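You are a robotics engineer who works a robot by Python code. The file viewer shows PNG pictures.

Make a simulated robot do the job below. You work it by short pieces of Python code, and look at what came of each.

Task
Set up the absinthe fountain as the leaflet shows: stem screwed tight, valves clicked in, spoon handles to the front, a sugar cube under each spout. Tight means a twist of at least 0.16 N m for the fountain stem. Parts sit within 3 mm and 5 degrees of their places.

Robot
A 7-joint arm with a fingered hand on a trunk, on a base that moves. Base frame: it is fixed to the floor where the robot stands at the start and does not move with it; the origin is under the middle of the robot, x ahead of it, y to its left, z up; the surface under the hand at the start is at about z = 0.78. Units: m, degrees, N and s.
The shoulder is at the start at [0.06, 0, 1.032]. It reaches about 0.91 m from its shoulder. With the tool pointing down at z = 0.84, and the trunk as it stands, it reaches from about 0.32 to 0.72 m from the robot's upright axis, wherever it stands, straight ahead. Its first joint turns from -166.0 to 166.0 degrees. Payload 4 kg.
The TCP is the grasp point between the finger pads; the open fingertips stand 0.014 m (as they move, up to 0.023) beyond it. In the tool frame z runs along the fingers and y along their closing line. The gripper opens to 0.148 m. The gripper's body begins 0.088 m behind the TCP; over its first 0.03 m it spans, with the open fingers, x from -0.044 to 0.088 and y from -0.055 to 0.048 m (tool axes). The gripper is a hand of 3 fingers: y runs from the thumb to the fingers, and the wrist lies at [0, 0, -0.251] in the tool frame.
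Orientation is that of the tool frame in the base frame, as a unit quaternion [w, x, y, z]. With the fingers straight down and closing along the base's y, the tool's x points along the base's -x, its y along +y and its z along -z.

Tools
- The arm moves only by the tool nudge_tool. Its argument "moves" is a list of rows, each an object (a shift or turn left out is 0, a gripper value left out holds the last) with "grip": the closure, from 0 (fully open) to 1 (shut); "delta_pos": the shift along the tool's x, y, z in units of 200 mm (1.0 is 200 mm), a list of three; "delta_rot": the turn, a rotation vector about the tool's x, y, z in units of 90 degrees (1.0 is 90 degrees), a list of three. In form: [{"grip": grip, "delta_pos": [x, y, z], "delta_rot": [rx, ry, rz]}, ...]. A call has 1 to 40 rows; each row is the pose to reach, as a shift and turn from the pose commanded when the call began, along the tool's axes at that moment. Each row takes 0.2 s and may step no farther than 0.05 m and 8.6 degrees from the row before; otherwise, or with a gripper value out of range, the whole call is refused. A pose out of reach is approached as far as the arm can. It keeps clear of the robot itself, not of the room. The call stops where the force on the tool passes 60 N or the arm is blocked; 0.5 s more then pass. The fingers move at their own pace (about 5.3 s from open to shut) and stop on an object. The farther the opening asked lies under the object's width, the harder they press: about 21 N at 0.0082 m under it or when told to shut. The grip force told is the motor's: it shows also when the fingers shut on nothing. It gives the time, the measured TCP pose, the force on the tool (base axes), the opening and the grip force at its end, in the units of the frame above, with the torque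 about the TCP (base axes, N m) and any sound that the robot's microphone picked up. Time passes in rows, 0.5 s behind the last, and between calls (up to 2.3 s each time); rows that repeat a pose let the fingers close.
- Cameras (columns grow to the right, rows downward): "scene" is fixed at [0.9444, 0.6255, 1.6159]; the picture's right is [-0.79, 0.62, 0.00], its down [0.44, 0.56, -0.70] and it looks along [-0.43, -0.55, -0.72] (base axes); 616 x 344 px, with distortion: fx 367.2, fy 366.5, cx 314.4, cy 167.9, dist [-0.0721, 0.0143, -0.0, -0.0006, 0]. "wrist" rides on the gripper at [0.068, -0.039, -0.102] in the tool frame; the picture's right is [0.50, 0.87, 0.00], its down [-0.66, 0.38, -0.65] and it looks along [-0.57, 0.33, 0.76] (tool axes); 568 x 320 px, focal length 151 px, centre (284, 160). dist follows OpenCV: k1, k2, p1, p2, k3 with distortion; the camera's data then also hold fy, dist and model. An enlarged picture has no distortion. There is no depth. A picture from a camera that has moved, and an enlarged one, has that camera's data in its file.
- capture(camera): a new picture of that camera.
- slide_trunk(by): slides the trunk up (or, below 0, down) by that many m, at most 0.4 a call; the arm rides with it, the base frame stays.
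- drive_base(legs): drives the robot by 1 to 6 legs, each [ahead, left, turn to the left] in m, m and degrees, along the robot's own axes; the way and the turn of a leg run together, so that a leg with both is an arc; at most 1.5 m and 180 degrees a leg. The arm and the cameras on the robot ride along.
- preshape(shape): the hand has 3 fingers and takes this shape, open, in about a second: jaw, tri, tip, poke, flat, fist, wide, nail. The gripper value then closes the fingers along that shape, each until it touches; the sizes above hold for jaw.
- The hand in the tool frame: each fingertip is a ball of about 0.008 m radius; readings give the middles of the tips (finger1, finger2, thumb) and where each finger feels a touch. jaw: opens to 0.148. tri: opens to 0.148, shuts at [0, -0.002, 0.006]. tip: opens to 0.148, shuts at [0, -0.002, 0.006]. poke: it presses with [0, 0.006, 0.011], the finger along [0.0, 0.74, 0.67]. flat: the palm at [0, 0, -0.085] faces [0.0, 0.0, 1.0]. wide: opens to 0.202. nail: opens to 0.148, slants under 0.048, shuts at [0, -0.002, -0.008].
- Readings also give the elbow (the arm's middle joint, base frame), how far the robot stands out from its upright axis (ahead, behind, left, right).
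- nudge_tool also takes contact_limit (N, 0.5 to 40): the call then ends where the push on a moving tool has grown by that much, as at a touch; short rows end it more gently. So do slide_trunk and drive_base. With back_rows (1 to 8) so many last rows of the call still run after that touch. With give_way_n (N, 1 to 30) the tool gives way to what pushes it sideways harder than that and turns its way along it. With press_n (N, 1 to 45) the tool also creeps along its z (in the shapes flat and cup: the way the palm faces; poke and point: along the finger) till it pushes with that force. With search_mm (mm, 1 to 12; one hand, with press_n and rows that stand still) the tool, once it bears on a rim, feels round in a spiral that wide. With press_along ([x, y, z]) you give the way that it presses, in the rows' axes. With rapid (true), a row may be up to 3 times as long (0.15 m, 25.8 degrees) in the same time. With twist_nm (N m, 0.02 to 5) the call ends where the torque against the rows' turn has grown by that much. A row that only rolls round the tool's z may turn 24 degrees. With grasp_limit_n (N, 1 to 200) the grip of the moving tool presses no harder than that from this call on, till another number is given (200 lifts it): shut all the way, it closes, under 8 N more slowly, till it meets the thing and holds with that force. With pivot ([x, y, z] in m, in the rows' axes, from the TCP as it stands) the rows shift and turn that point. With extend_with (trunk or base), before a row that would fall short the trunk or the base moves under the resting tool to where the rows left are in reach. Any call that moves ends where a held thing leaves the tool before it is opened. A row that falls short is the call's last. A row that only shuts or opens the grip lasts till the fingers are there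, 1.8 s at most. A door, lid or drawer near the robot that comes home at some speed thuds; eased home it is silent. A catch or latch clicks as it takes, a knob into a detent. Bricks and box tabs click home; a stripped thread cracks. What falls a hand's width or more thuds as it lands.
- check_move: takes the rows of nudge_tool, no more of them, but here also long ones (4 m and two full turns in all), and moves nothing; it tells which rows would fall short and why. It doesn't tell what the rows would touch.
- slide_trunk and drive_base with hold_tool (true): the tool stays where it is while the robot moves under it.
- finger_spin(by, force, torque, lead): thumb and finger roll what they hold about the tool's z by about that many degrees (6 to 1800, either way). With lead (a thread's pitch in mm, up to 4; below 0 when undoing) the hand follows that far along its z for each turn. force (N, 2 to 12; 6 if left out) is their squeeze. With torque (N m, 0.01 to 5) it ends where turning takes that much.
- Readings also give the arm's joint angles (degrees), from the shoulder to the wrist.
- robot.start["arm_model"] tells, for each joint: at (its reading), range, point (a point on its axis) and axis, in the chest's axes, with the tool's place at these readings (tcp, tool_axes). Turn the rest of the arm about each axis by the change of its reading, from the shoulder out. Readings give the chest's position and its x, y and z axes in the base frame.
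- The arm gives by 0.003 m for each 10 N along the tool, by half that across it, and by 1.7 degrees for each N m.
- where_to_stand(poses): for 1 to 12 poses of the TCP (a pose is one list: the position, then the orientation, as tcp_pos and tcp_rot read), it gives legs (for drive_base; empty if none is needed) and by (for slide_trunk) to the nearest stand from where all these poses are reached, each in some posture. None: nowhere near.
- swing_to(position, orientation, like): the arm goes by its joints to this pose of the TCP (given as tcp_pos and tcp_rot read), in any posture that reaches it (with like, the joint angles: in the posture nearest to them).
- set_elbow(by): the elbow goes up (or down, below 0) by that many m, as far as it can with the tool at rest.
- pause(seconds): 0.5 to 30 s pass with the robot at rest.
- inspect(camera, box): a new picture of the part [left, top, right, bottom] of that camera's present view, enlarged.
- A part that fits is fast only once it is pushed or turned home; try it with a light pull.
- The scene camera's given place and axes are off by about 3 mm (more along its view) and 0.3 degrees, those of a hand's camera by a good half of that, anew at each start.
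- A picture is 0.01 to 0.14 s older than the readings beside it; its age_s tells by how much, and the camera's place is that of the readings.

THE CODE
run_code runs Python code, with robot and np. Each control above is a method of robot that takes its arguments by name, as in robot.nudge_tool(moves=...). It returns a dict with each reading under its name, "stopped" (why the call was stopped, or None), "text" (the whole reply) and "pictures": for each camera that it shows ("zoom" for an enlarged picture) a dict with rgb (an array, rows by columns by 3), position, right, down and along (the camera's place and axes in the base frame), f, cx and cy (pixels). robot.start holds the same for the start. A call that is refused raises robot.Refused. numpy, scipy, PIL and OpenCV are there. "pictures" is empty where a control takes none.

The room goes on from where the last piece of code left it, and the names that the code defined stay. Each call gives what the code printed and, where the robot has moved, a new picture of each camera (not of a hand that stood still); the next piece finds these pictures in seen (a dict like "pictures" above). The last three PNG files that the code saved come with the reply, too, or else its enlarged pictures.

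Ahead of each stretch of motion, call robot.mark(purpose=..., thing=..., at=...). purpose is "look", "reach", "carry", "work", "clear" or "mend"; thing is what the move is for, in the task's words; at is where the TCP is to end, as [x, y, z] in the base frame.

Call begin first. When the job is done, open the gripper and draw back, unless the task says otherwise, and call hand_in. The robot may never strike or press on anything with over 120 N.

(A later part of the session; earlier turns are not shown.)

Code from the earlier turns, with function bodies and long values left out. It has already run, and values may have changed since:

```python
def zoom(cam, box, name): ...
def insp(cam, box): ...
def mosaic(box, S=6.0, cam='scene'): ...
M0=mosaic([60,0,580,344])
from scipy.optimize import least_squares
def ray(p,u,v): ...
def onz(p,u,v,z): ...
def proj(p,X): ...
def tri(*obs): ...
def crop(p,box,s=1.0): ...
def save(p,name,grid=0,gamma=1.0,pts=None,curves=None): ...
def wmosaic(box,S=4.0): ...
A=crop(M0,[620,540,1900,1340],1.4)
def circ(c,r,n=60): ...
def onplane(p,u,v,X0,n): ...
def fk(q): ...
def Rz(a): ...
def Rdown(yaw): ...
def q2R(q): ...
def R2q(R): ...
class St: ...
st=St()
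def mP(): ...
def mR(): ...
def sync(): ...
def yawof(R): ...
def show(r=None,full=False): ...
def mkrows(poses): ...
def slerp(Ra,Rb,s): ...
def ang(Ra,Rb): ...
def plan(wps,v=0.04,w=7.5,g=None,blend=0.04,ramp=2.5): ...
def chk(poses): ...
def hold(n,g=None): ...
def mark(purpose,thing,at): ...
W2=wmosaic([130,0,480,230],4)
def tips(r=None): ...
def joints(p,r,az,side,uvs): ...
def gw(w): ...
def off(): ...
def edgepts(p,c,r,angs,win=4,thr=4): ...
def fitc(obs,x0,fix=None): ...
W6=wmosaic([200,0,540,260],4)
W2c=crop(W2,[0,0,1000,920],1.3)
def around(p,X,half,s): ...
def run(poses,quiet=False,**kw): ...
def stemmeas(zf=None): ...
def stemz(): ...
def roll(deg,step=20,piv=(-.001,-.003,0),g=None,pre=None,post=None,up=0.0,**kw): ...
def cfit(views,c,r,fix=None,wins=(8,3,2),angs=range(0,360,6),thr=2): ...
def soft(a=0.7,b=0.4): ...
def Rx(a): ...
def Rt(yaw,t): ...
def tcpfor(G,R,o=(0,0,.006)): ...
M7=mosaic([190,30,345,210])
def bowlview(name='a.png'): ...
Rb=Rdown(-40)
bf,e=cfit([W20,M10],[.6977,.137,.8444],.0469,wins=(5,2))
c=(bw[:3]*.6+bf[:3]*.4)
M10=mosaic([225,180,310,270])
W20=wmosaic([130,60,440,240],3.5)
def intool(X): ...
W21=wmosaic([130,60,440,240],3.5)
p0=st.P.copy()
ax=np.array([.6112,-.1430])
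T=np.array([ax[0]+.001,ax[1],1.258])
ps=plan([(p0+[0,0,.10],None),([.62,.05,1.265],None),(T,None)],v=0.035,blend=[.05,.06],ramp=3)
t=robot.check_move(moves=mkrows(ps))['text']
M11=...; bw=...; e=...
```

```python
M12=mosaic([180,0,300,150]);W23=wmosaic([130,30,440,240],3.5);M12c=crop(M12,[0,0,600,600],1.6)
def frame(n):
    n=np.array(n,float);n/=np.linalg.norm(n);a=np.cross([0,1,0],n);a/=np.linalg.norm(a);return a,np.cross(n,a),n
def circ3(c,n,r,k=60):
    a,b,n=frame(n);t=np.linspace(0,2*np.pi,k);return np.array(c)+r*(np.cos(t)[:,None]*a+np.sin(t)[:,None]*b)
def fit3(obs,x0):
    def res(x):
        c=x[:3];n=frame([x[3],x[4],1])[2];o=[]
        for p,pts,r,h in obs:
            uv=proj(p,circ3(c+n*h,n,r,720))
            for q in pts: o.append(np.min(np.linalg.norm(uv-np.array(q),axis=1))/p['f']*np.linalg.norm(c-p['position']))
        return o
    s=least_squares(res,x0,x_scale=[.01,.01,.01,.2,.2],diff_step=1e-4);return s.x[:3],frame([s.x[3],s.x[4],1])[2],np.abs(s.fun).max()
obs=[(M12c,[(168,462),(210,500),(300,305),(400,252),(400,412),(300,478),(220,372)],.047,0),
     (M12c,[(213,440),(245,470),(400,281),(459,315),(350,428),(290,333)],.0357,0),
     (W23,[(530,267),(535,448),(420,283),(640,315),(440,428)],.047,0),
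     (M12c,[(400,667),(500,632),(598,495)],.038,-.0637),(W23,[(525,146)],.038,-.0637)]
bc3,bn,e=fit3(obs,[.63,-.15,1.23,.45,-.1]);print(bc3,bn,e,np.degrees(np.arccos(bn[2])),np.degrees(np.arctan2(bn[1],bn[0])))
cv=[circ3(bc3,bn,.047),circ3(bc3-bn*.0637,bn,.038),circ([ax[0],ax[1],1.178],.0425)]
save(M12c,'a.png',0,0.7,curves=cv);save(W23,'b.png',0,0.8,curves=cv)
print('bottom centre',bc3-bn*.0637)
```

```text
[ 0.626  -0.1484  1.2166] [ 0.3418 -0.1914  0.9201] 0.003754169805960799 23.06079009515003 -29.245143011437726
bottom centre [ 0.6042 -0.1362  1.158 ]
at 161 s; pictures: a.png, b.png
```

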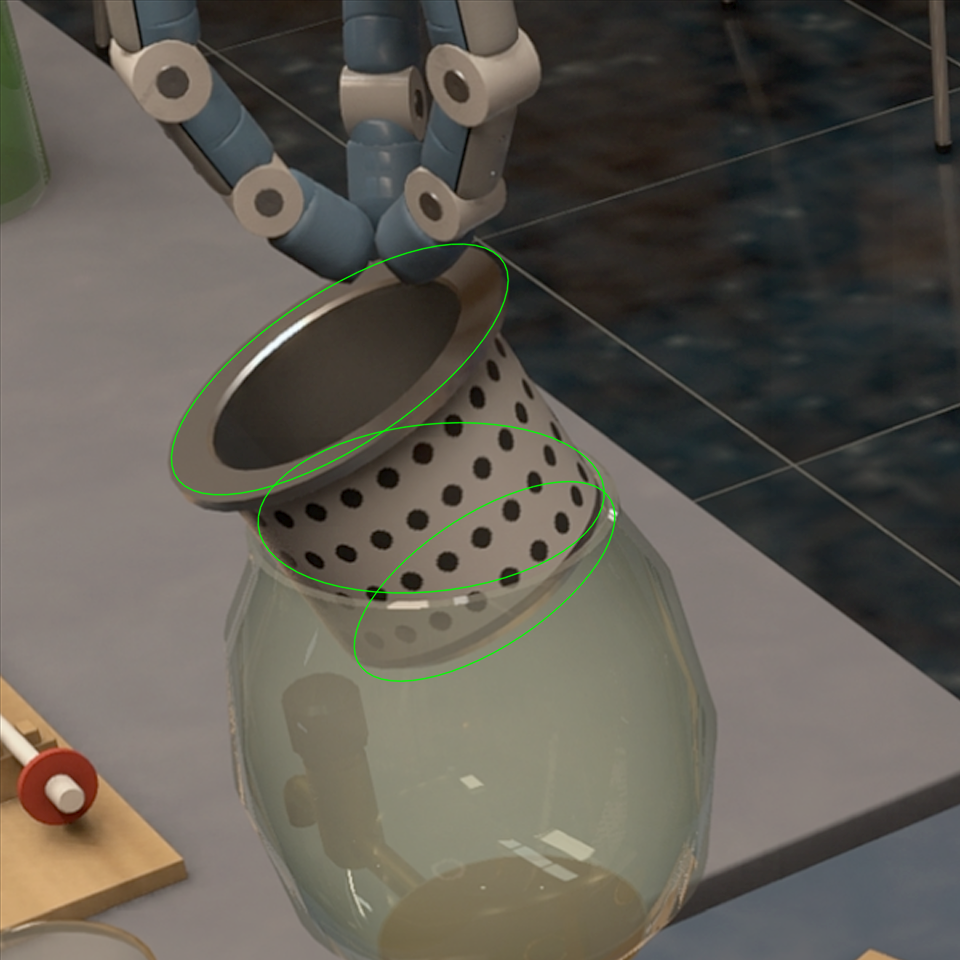

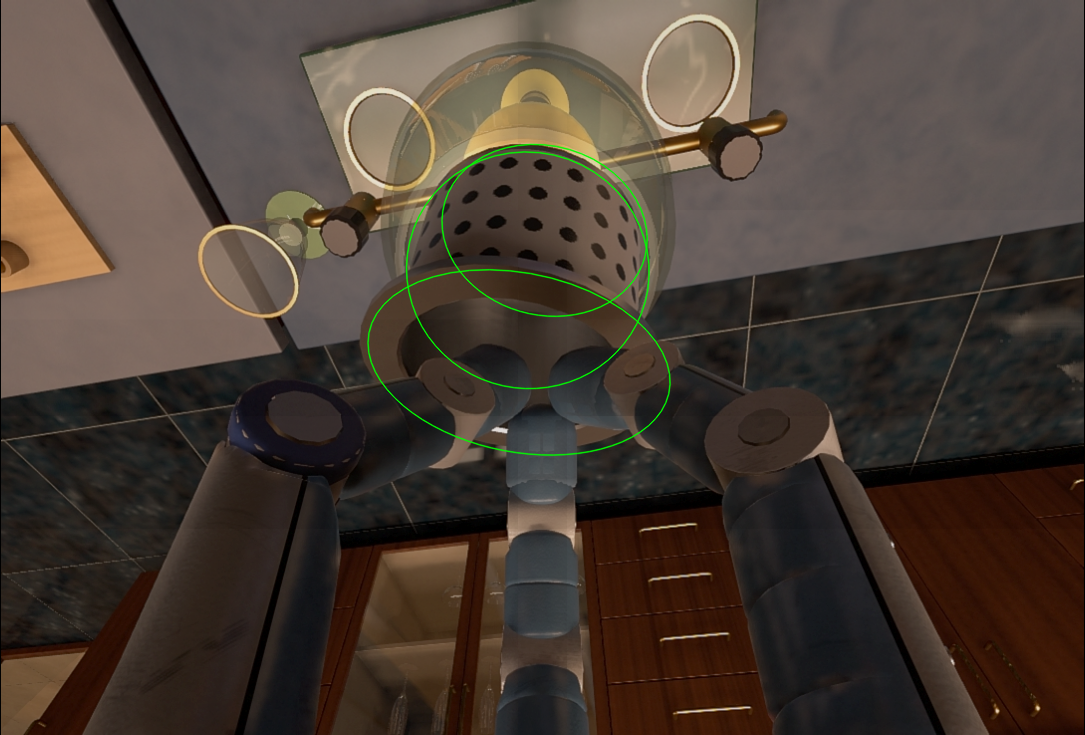

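```python
def fit3(obs,x0):
    def res(x):
        c=x[:3];n=frame([x[3],x[4],1])[2];o=[]
        for p,pts,r,h in obs:
            for q in pts:
                X=onplane(p,q[0],q[1],c+n*h,n);v=X-(c+n*h);Y=c+n*h+v/np.linalg.norm(v)*r
                t=np.cross(n,v);u=proj(p,Y);tt=proj(p,Y+1e-3*t)-u;tt/=np.linalg.norm(tt)
                o.append((np.array(q)-u)@np.array([tt[1],-tt[0]])/p['f']*np.linalg.norm(c-p['position']))
        return np.array(o)*1000
    s=least_squares(res,x0,x_scale=[.01,.01,.01,.2,.2],loss='soft_l1',f_scale=.5);return s.x[:3],frame([s.x[3],s.x[4],1])[2],np.round(s.fun,1)
bc3,bn,e=fit3(obs,[.628,-.15,1.222,.45,-.1]);print(bc3,bn,e,np.degrees(np.arccos(bn[2])),np.degrees(np.arctan2(bn[1],bn[0])))
cv=[circ3(bc3,bn,.047),circ3(bc3-bn*.0637,bn,.038),circ([ax[0],ax[1],1.178],.0425)]
save(crop(M12c,[120,200,700,720],1.6),'a.png',0,0.7,curves=cv)
print('bottom centre',bc3-bn*.0637)
B_=circ3(bc3-bn*.0637,bn,.038);print('highest bottom pt',B_[B_[:,2].argmax()],np.hypot(*(B_[B_[:,2].argmax()][:2]-ax)))
F_=cv[0];print(F_[F_[:,2].argmax()],F_[F_[:,2].argmin()])
```

```text
[ 0.6266 -0.1488  1.216 ] [ 0.3473 -0.1949  0.9173] [-0.4 -0.7 -0.1 -1.   1.5 -0.2  0.1  1.  -1.   0.7  0.6  0.3 -0.  -2.8  1.8  0.1 -2.9  0.2  4.5  4.   1.3  0.2] 23.471890125405125 -29.298663081326143
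bottom centre [ 0.6044 -0.1363  1.1576]
highest bottom pt [ 0.5741 -0.1192  1.1728] 0.04409564669286701
[ 0.5891 -0.1275  1.2348] [ 0.6652 -0.1678  1.1973]
at 161 s; pictures: a.png
```

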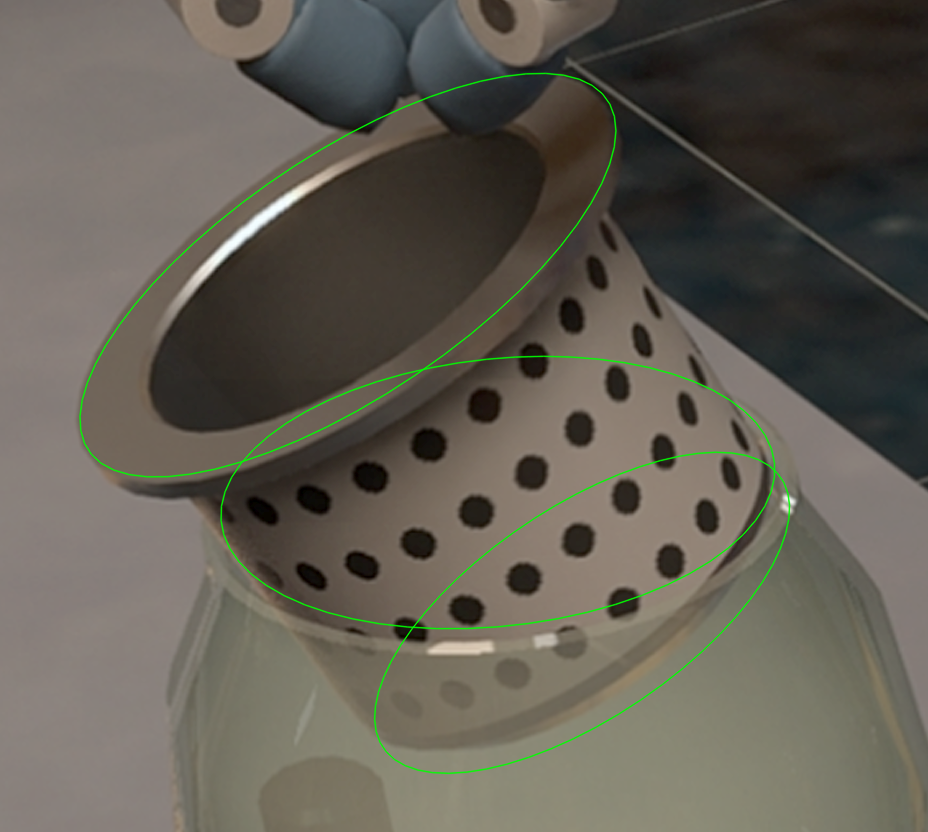

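```python
st.P=mP();st.R=slerp(Rb,mR(),.5)
mark('mend','ice basket',[.597,-.135,1.224])
ps=plan([([.623,-.146,1.246],Rb),([.623,-.146,1.231],None),([.597,-.135,1.226],None)],v=0.004,blend=.003,ramp=1.5)
run(ps,contact_limit=5)
M12=mosaic([180,0,300,150]);save(crop(M12,[0,0,600,600],1.3),'a.png',0,0.7)
```

```text
tcp_pos: [0.5964, -0.1342, 1.2259] | force: [-0.6, 1.0, -0.3] | torque: [0.02, -0.01, 0.02] | grip_width: 0.0 | grip_force: 2.7 | fingertips: [[0.0072, 0.0032, 0.0068], [-0.0058, 0.0029, 0.0067], [0.0002, -0.0075, 0.0064]] | joint angles: [30.3, 34.0, 6.1, 50.8, -3.5, 95.4, -75.5]
  yaw -39.99 z-axis [-0.0012  0.0026 -1.    ] cmd-meas mm [ 0.6 -0.8  0.1]
at 165 s; pictures: scene, wrist, a.png
```

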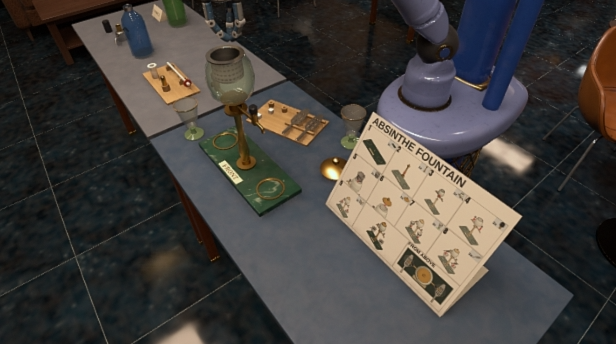

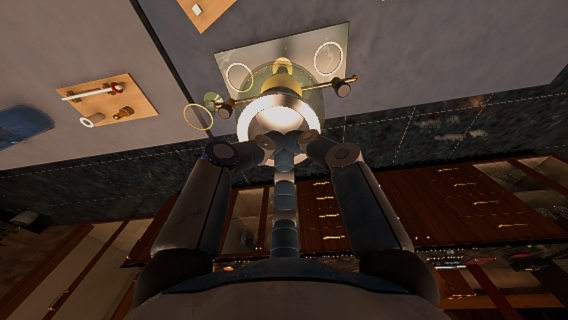

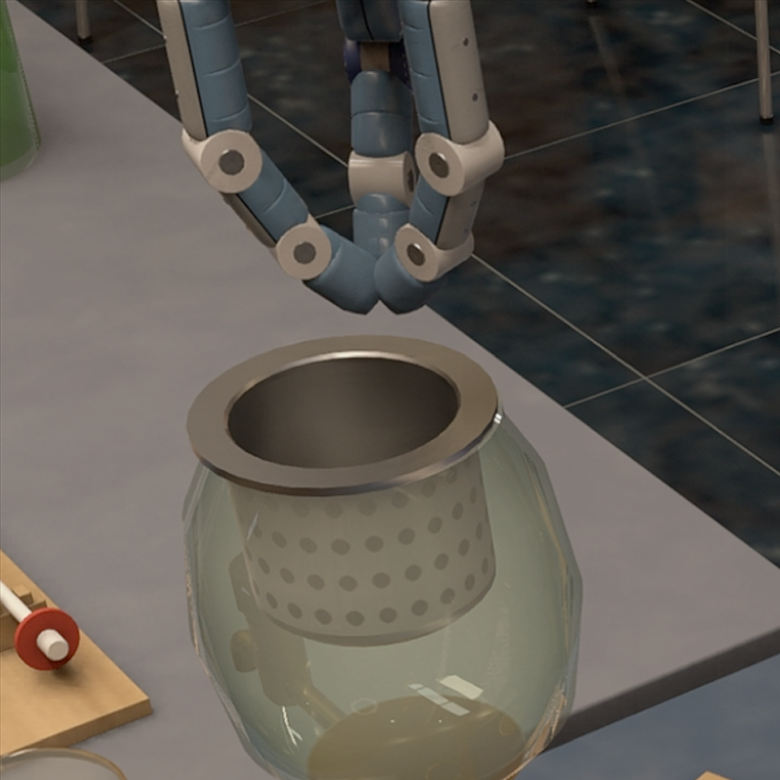

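```python
W24=wmosaic([190,10,380,190],5)
fi,e=cfit([W24,M12],[.613,-.143,1.182],.0357,wins=(8,3,2));print('inner',fi,e)
fo,e=cfit([(W24,range(0,360,5)),(M12,range(160,340,5))],fi[:3],.047,wins=(4,2));print('outer',fo,e)
rm,e=cfit([(M11,range(-10,160,4)),(W23,range(120,220,4))],[.6115,-.142,1.178],.0455,{3:.0455},wins=(3,2));print('rim',rm,e)
rm2,e=cfit([M7],[.6115,-.142,1.178],.0455,{2:1.178},wins=(3,2));print('rim M7',rm2,e)
vl,e=cfit([W24,M12],[.6095,-.043,1.081],.0095,wins=(4,2));print('valveL',vl,e)
vr,e=cfit([W24],[.6122,-.243,vl[2]],.0095,{2:vl[2]},wins=(4,2));print('valveR',vr,e)
save(W24,'b.png',100,0.8,curves=[circ(c[:3],c[3]) for c in (fi,fo,vl,vr)])
save(crop(M12,[120,230,480,520],2.6),'a.png',0,0.7,curves=[circ(c[:3],c[3]) for c in (fo,rm2)])
```

```text
inner [ 0.6134 -0.1437  1.1791  0.0359] 0.00012
outer [ 0.6134 -0.1435  1.179   0.047 ] 0.00014
rim [ 0.6117 -0.1411  1.1784  0.0455] 0.00015
rim M7 [ 0.6118 -0.1418  1.178   0.045 ] 0.00012
valveL [ 0.6099 -0.0424  1.0796  0.0091] 0.00018
valveR [ 0.612  -0.2422  1.0796  0.0093] 0.00017
at 165 s; pictures: b.png, a.png
```

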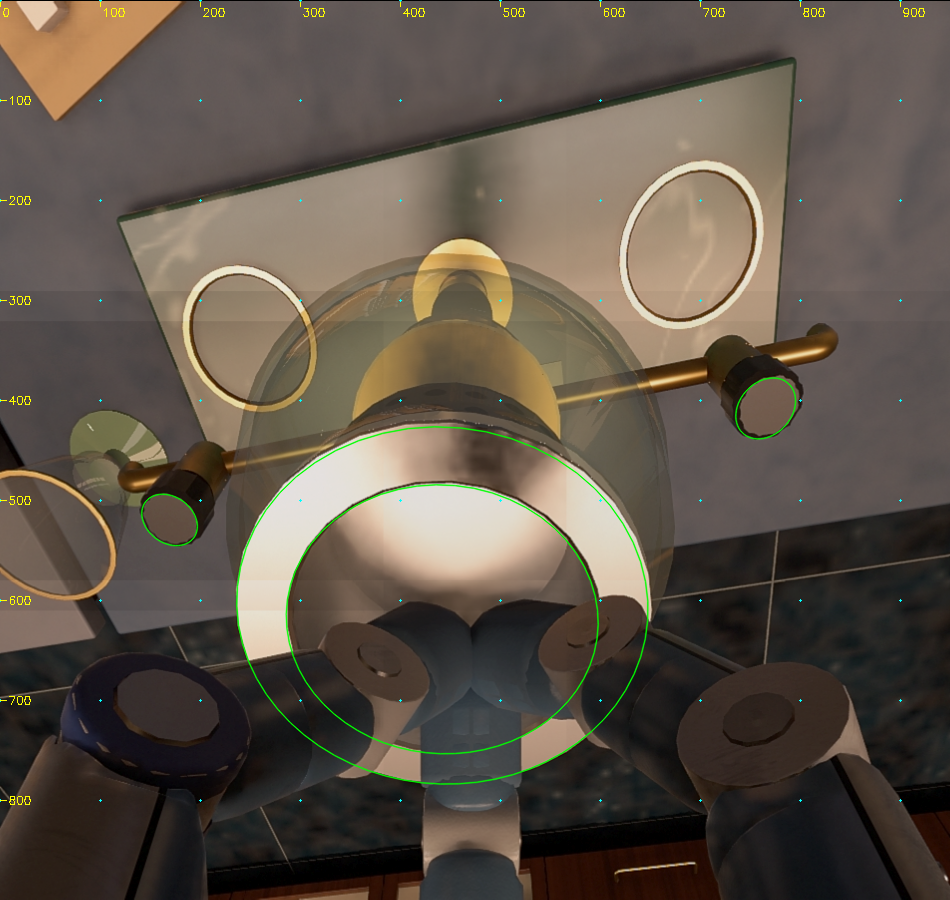

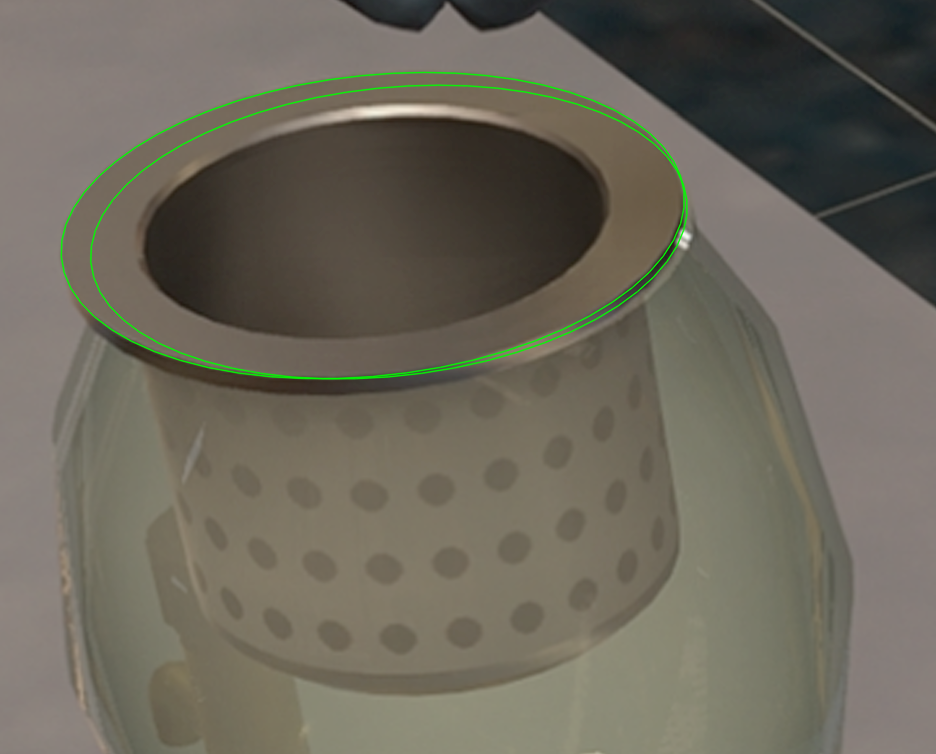

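```python
u=np.array([-2.4,1.3,0]);u/=np.linalg.norm(u)
T=np.array([.6134,-.1436,0])+u*.0415
mark('mend','ice basket',T+[0,0,1.193])
ps=plan([(T+[0,0,1.203],None)],v=0.012,ramp=1.5)+[(T+[0,0,z],st.R,None) for z in np.arange(1.201,1.1865,-.002)]
run(ps,contact_limit=2.5)
def basketmeas():
    M=mosaic([180,20,280,100]);W=wmosaic([190,10,380,210],5)
    fo_,e=cfit([(M,range(160,340,5))],fo[:3],.047,{2:1.179,3:.047},wins=(8,3,2));print('outer scene',fo_,e)
    fi_,e=cfit([M],fo_[:3],.0359,{2:1.179,3:.0359},wins=(3,2));print('inner scene',fi_,e)
    fw_,e=cfit([W,M],fo_[:3],.0359,{3:.0359},wins=(10,3,2));print('inner both',fw_,e)
    vl_,e=cfit([W],vl[:3],.0092,{2:1.0796},wins=(6,2));vr_,e=cfit([W],vr[:3],.0092,{2:1.0796},wins=(6,2));print('valves',vl_,vr_,(vl_+vr_)/2)
    save(crop(M,[120,60,480,400],2),'a.png',0,0.7,curves=[circ(c[:3],c[3]) for c in (fo_,)])
    save(W,'b.png',0,0.8,curves=[circ(c[:3],c[3]) for c in (fw_,vl_,vr_)])
basketmeas()
```

```text
tcp_pos: [0.576, -0.1236, 1.1937] | force: [-0.1, -0.4, 0.3] | torque: [0.02, 0.0, 0.01] | grip_width: 0.0006 | grip_force: 3.2 | fingertips: [[0.0072, 0.0032, 0.0068], [-0.0059, 0.0013, 0.0051], [-0.0004, -0.0092, 0.0056]] | joint angles: [31.1, 27.6, 6.2, 67.2, -2.9, 85.4, -75.3] | stopped in row 12: the force on the tool changed by as much as was asked; the commanded pose now lies on the row's line, as far along as the tool got
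  yaw -39.99 z-axis [-0.0012  0.0026 -1.    ] cmd-meas mm [ 0.9094 -0.2342  0.    ]
outer scene [ 0.6132 -0.1435  1.179   0.047 ] 8e-05
inner scene [ 0.6132 -0.1438  1.179   0.0359] 6e-05
inner both [ 0.6127 -0.143   1.1777  0.0359] 0.00014
valves [ 0.6085 -0.042   1.0796  0.0093] [ 0.6109 -0.2422  1.0796  0.0093] [ 0.6097 -0.1421  1.0796  0.0093]
at 169 s; pictures: scene, wrist, a.png, b.png
```

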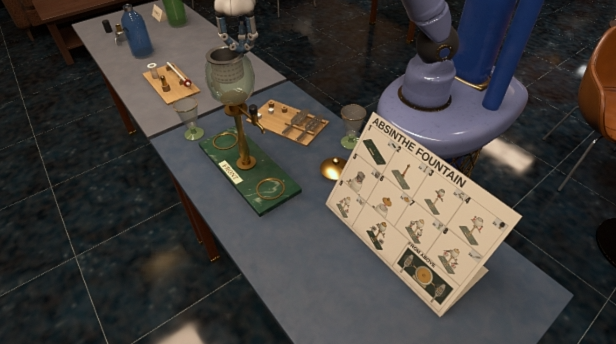

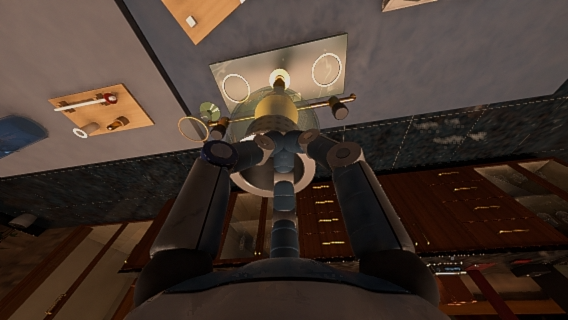

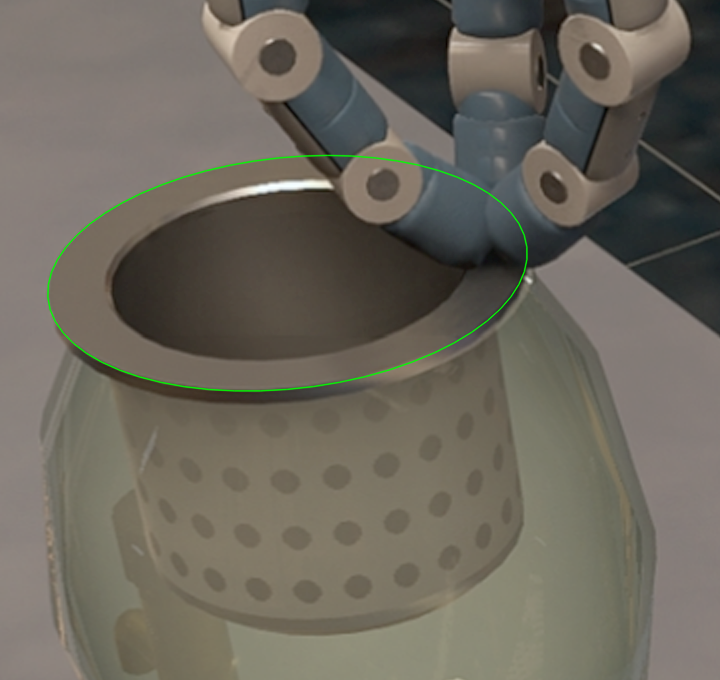

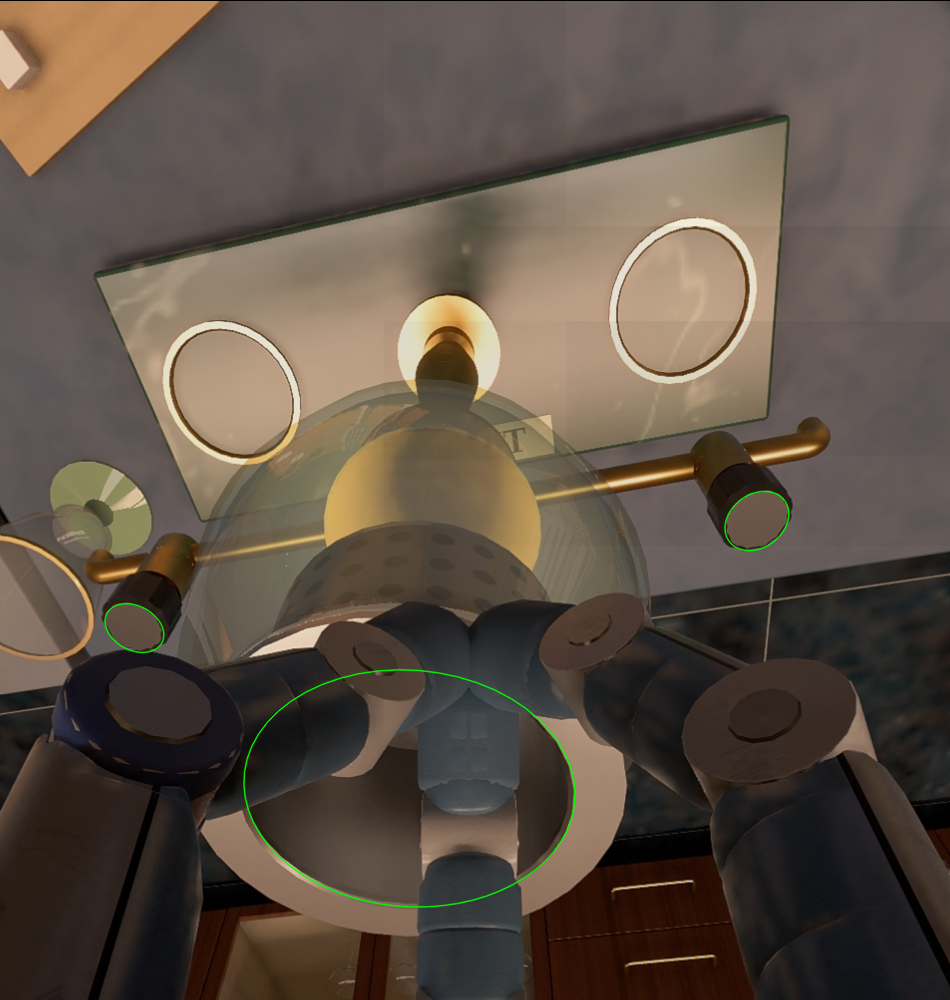

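```python
p0=st.P.copy()
mark('mend','ice basket',p0+u*.003)
ps=[(p0+u*s+[0,0,-.0007],st.R,None) for s in (0.0003,.0012,.0021,.003)]
run(ps);basketmeas()
```

```text
tcp_pos: [0.5742, -0.1218, 1.1929] | force: [0.3, -0.7, 0.8] | torque: [0.01, -0.06, -0.01] | grip_width: 0.0006 | grip_force: 3.5 | fingertips: [[0.0072, 0.0032, 0.0068], [-0.0059, 0.0013, 0.0051], [-0.0004, -0.0092, 0.0056]] | joint angles: [31.1, 27.2, 6.2, 67.9, -2.9, 85.1, -75.3]
  yaw -39.99 z-axis [-0.0012  0.0026 -1.    ] cmd-meas mm [ 0.0715 -0.6054  0.1   ]
outer scene [ 0.6124 -0.143   1.179   0.047 ] 9e-05
inner scene [ 0.6125 -0.1432  1.179   0.0359] 0.00016
inner both [ 0.6116 -0.1426  1.1776  0.0359] 0.00013
valves [ 0.6086 -0.0417  1.0796  0.0093] [ 0.6107 -0.2426  1.0796  0.009 ] [ 0.6097 -0.1422  1.0796  0.0091]
at 170 s; pictures: scene, wrist, a.png, b.png
```

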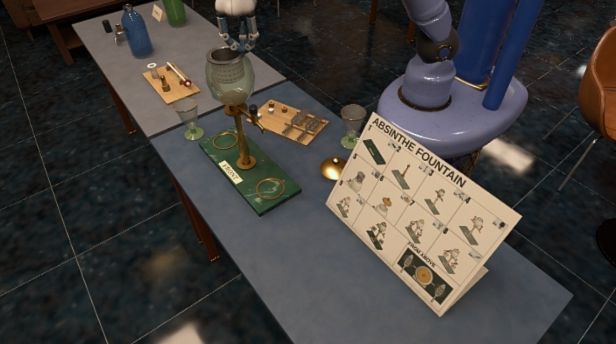

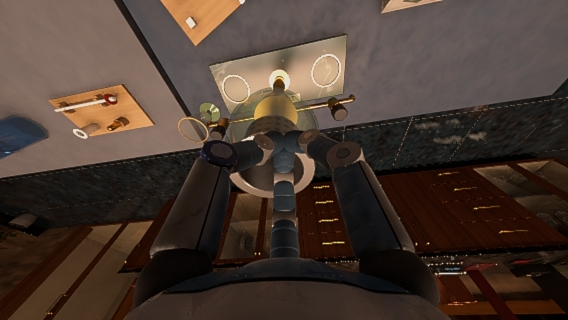

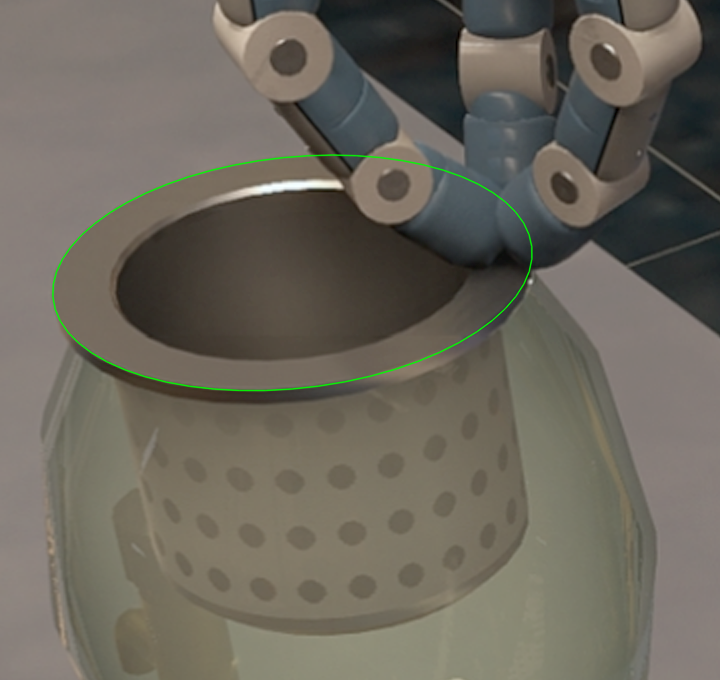

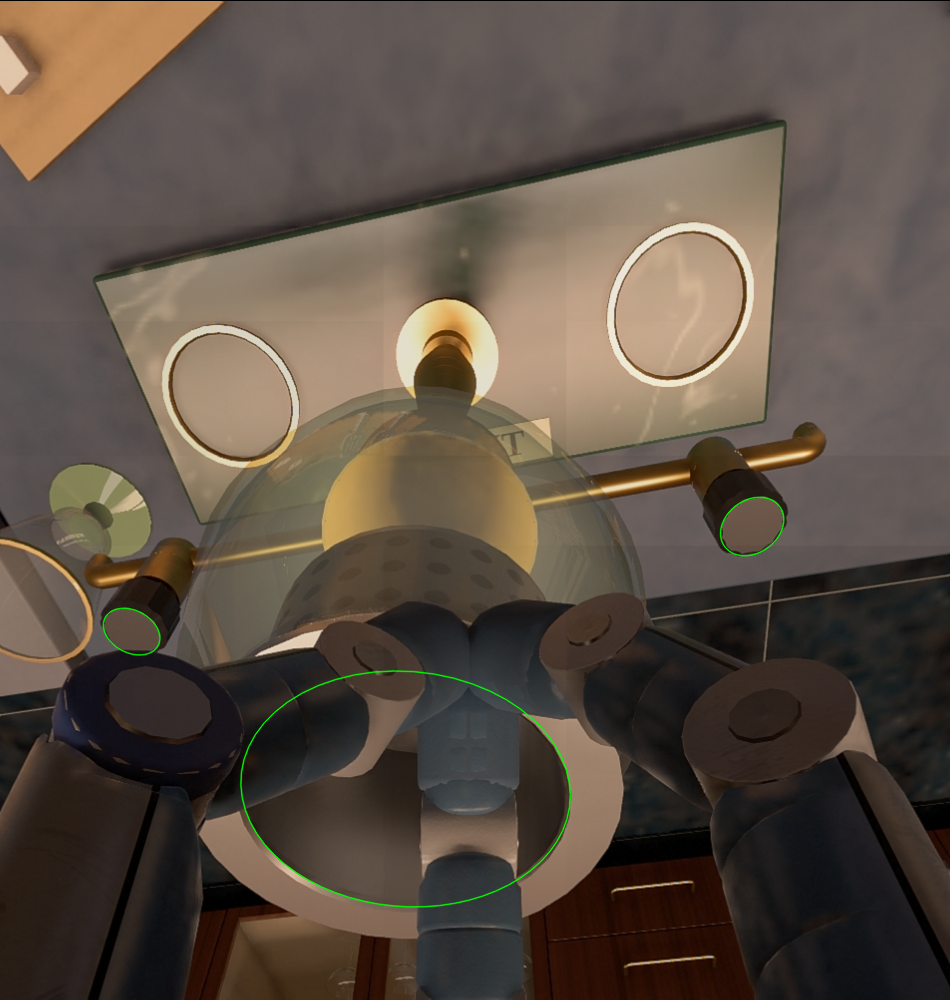

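```python
p0=st.P.copy()
lid,e=cfit([(M0,range(-30,60,5)),(M0,range(180,330,5)),W2,W6],[.3968,.0385,.7906],.0495,wins=(3,2));print('lid',lid,e)
print('knob',tri((A,1450,593),(W2c,927,656),(W6,766,485)))
mark('mend','ice basket',p0+u*.002)
ps=[(p0+u*s,st.R,None) for s in (.001,.0018)]
run(ps,quiet=True);basketmeas()
save(around(W6,[.397,.038,.81],110,3),'b.png',50,0.7,curves=[circ([lid[0],lid[1],z],.011) for z in (.815,.827)])
save(around(M0,[.397,.038,.81],110,3),'c.png',50,0.7,curves=[circ([lid[0],lid[1],z],.011) for z in (.815,.827)])
```

```text
lid [0.3962 0.0369 0.7902 0.049 ] 0.00013
knob (array([0.3953, 0.0369, 0.8232]), [0.0012, 0.0001, 0.0012])
outer scene [ 0.6113 -0.1425  1.179   0.047 ] 6e-05
inner scene [ 0.6114 -0.1428  1.179   0.0359] 0.00012
inner both [ 0.6115 -0.1422  1.1793  0.0359] 0.00015
valves [ 0.6089 -0.0414  1.0796  0.0093] [ 0.6112 -0.2432  1.0796  0.0091] [ 0.61   -0.1423  1.0796  0.0092]
at 171 s; pictures: scene, wrist, a.png, b.png, c.png
```

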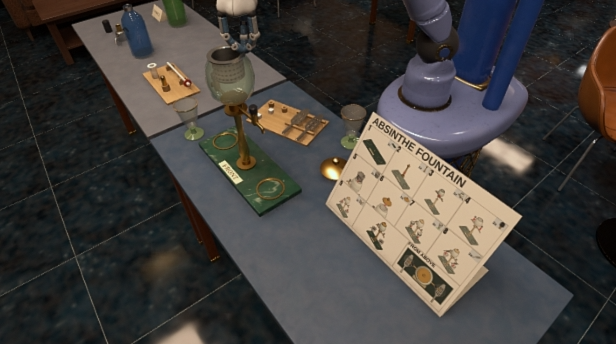

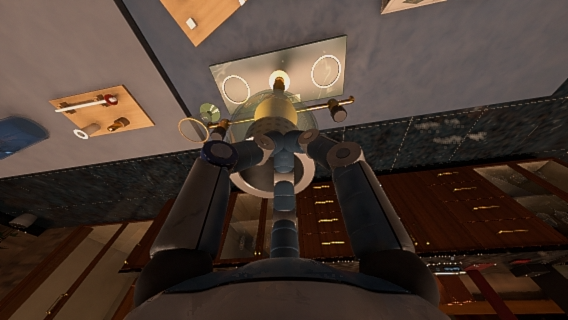

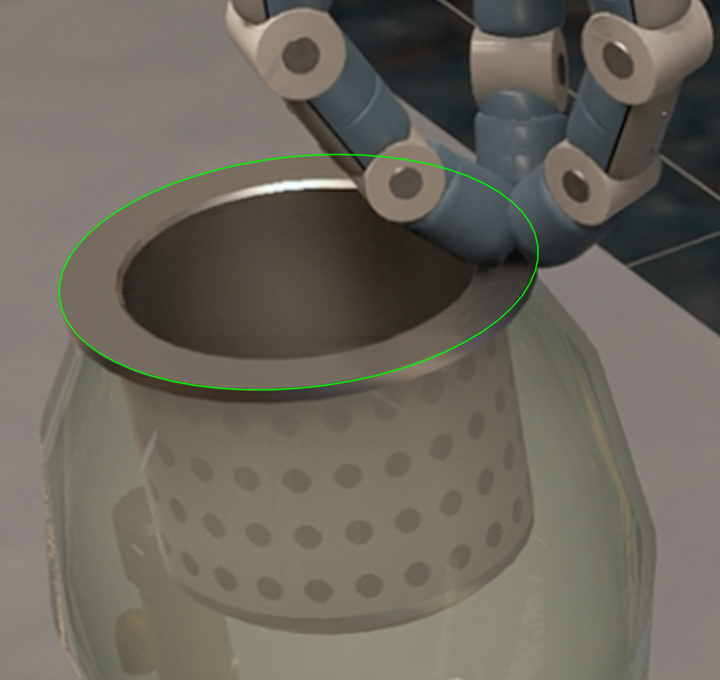

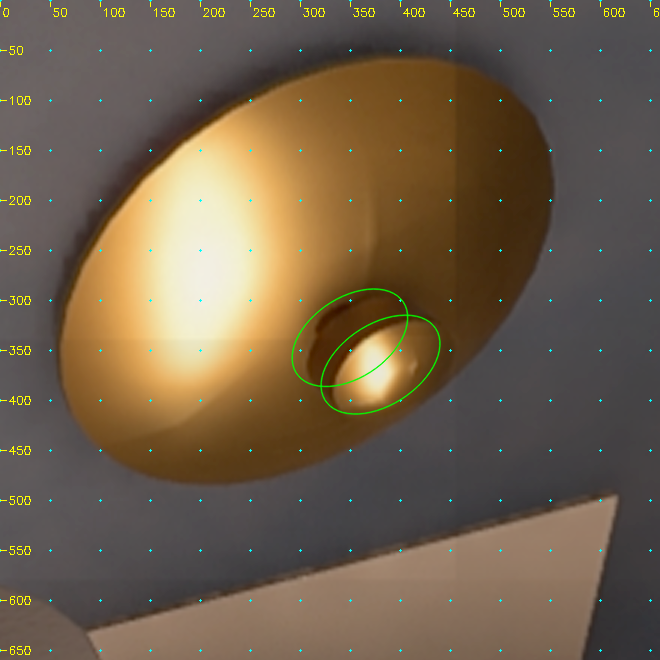

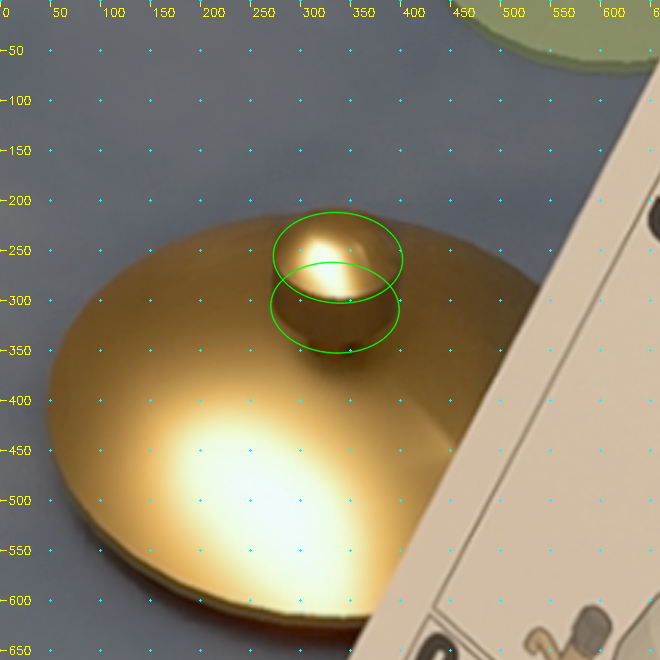

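```python
p0=st.P.copy();kn=np.array([.396,.037,.820]);Rl=Rdown(28)
ps=plan([(p0+[0,0,.02],None),([.45,-.03,1.19],Rdown(15)),([kn[0],kn[1]-.004,1.04],Rl),(kn+[0,0,.045],None)],v=0.035,blend=[.01,.05,.05],ramp=3)
ps=[(P,R,None if i<2 else gw(.036)) for i,(P,R,g) in enumerate(ps)]
chk(ps)
mark('reach','lid',kn+[0,0,.006])
run(ps)
W25=wmosaic([200,30,370,170],5);M13=mosaic([300,130,370,195])
lw,e=cfit([W25,(M0,range(-30,60,5)),(M0,range(180,330,5))],lid[:3],.049,wins=(10,3,2));print('lid',lw,e)
lw2,e=cfit([W25],lw[:3],.049,{3:lw[3]},wins=(10,3,2));print('lid',lw2,e)
save(W25,'a.png',50,0.7,curves=[circ(lw[:3],lw[3]),circ([lw[0],lw[1],.828],.0105)])
```

```text
21 rows: every row is in reach
fingertips at the last pose, as now bent (base frame): [[0.387, 0.036, 0.858], [0.399, 0.041, 0.858], [0.399, 0.028, 0.858]]
tcp_pos: [0.3946, 0.0367, 0.8643] | force: [-0.4, -0.2, -0.6] | torque: [0.01, 0.03, -0.01] | grip_width: 0.0374 | grip_force: 0.0 | fingertips: [[0.0224, 0.013, 0.0059], [-0.0217, 0.0135, 0.0055], [-0.0005, -0.0264, 0.0056]] | joint angles: [19.9, 29.5, 5.2, 141.4, -16.5, 9.5, -117.0]
  yaw 27.88 z-axis [ 0.0005 -0.0019 -1.    ] cmd-meas mm [1.4 0.3 0.7]
lid [0.3965 0.0378 0.7912 0.0494] 0.00014
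lid [0.3965 0.0375 0.7917 0.0494] 6e-05
at 176 s; pictures: scene, wrist, a.png
```

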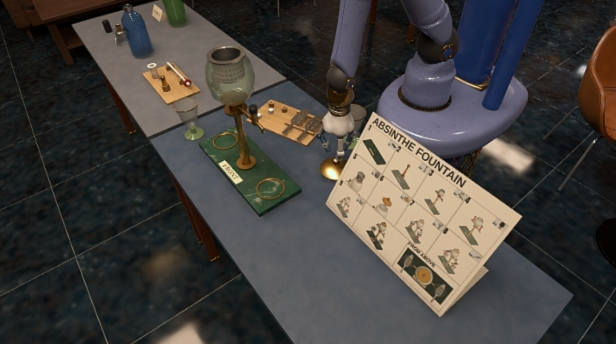

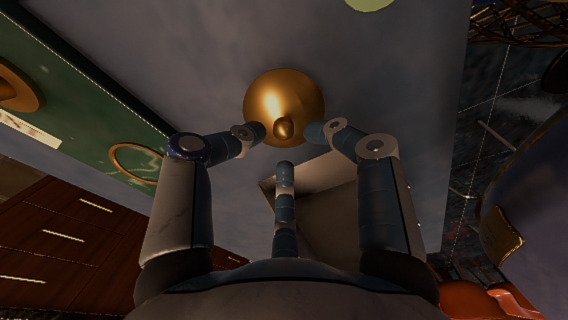

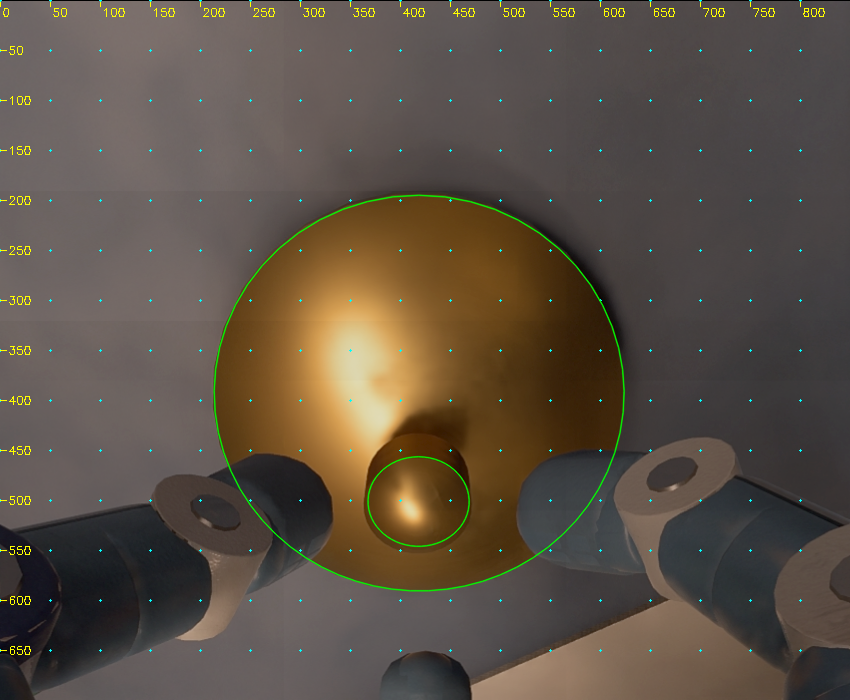

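```python
soft(.7,.3)
T=np.array([.3965,.0377,.8275])
mark('reach','lid',T)
ps=plan([(T+[0,0,.02],Rl),(T,None)],v=0.015,g=gw(.033),blend=.01)+[(T,Rl,1.0)]*3
run(ps,grasp_limit_n=16)
W26=wmosaic([200,40,370,190],5)
lw2,e=cfit([(W26,range(170,310,4))],lw[:3],.0494,{3:.0494,2:.7912},wins=(10,3,2));print('lid',lw2,e,intool(lw2[:3]))
save(W26,'a.png',50,0.7,curves=[circ(lw2[:3],lw2[3]),circ([lw[0],lw[1],.828],.011)])
```

```text
tcp_pos: [0.397, 0.0382, 0.8261] | force: [0.3, 0.1, -0.4] | mean force: [0.53, 0.38, -0.14] | torque: [0.02, -0.04, -0.03] | grip_width: 0.0168 | grip_force: 11.4 | fingertips: [[0.014, 0.0085, 0.005], [-0.0136, 0.009, 0.0066], [0.0007, -0.0154, 0.0064]] | touch: [[0.009, 0.0066, 0.0045], [-0.0088, 0.0061, 0.006], [0.0005, -0.0114, 0.0055]] | joint angles: [15.8, 37.2, 1.2, 139.9, -17.7, 2.9, -115.1]
  yaw 27.88 z-axis [ 0.001  -0.0039 -1.    ] cmd-meas mm [-0.5 -0.5  1.4]
lid [0.3961 0.0379 0.7912 0.0494] 8e-05 [0.0009 0.0003 0.0349]
at 179 s; pictures: scene, wrist, a.png
```

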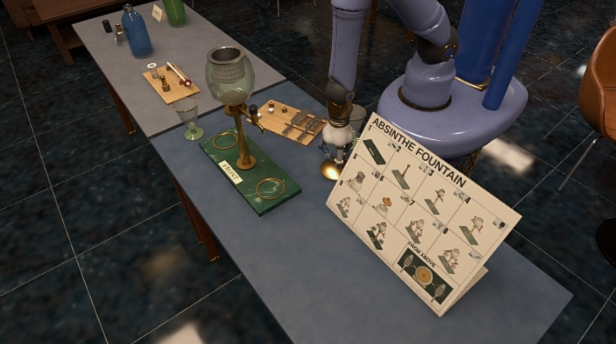

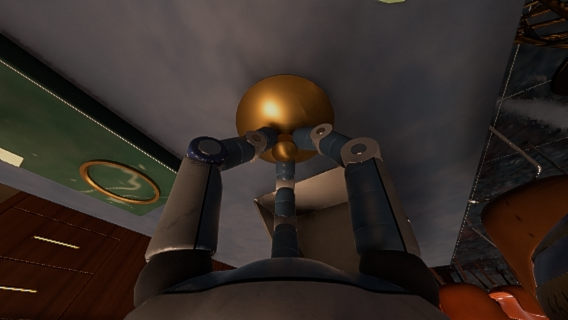

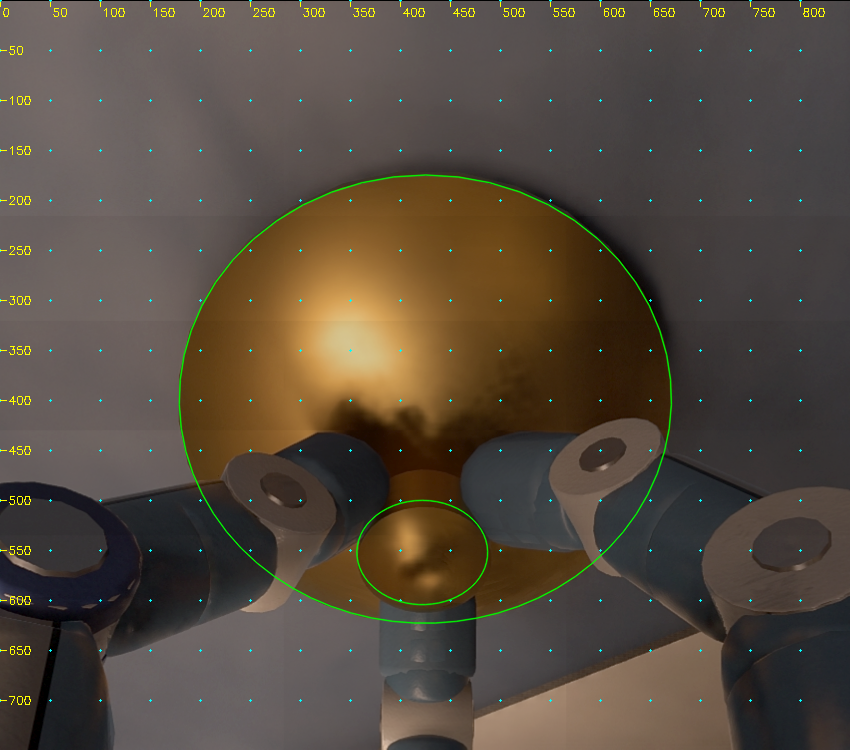

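```python
p0=st.P.copy();ax=np.array([.6113,-.1425])
T=np.array([ax[0]+.0008,ax[1],1.240])
ps=plan([(p0+[.005,-.008,.25],None),([.46,-.03,1.26],None),(T+[-.03,.02,.01],None),(T,None)],v=0.035,blend=[.05,.06,.02],ramp=3)
t=robot.check_move(moves=mkrows(ps))['text'];print(t)
if t.startswith('every row'):
    mark('carry','lid',[ax[0],ax[1],1.216])
    run(ps)
    M14=mosaic([180,0,280,100]);W27=wmosaic([190,20,380,190],5)
    lc,e=cfit([(W27,range(170,310,4)),(M14,list(range(130,200,4))+list(range(-70,0,4)))],mP()+mR()@[.0009,.0003,.0349],.0494,{3:.0494},wins=(10,3,2));print(lc,e,intool(lc[:3]))
    save(crop(M14,[80,100,480,460],2.4),'a.png',0,0.7,curves=[circ(lc[:3],lc[3]),circ([ax[0],ax[1],1.179],.047)])
    save(W27,'b.png',0,0.8,curves=[circ(lc[:3],lc[3]),circ([ax[0],ax[1],1.179],.047)])
```

```text
every row is in reach
fingertips at the last pose, as now bent (base frame): [[0.596, -0.142, 1.234], [0.621, -0.128, 1.233], [0.62, -0.157, 1.233]]
tcp_pos: [0.6136, -0.1429, 1.2378] | force: [0.2, 0.3, -1.3] | torque: [-0.02, -0.01, -0.04] | grip_width: 0.0164 | grip_force: 16.8 | fingertips: [[0.0126, 0.0083, 0.0048], [-0.014, 0.0076, 0.0058], [-0.0001, -0.0144, 0.0059]] | touch: [[0.0089, 0.0065, 0.0049], [-0.0099, 0.006, 0.0057], [-0.0002, -0.0105, 0.0057]] | joint angles: [31.7, 40.8, 12.7, 37.4, -8.5, 102.5, -141.9]
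  yaw 28.02 z-axis [-0.0015 -0.0024 -1.    ] cmd-meas mm [-1.5  0.4  2.2]
[ 0.612  -0.1422  1.2013  0.0494] 0.00012 [0.001  0.0014 0.0365]
at 183 s; pictures: scene, wrist, a.png, b.png
```

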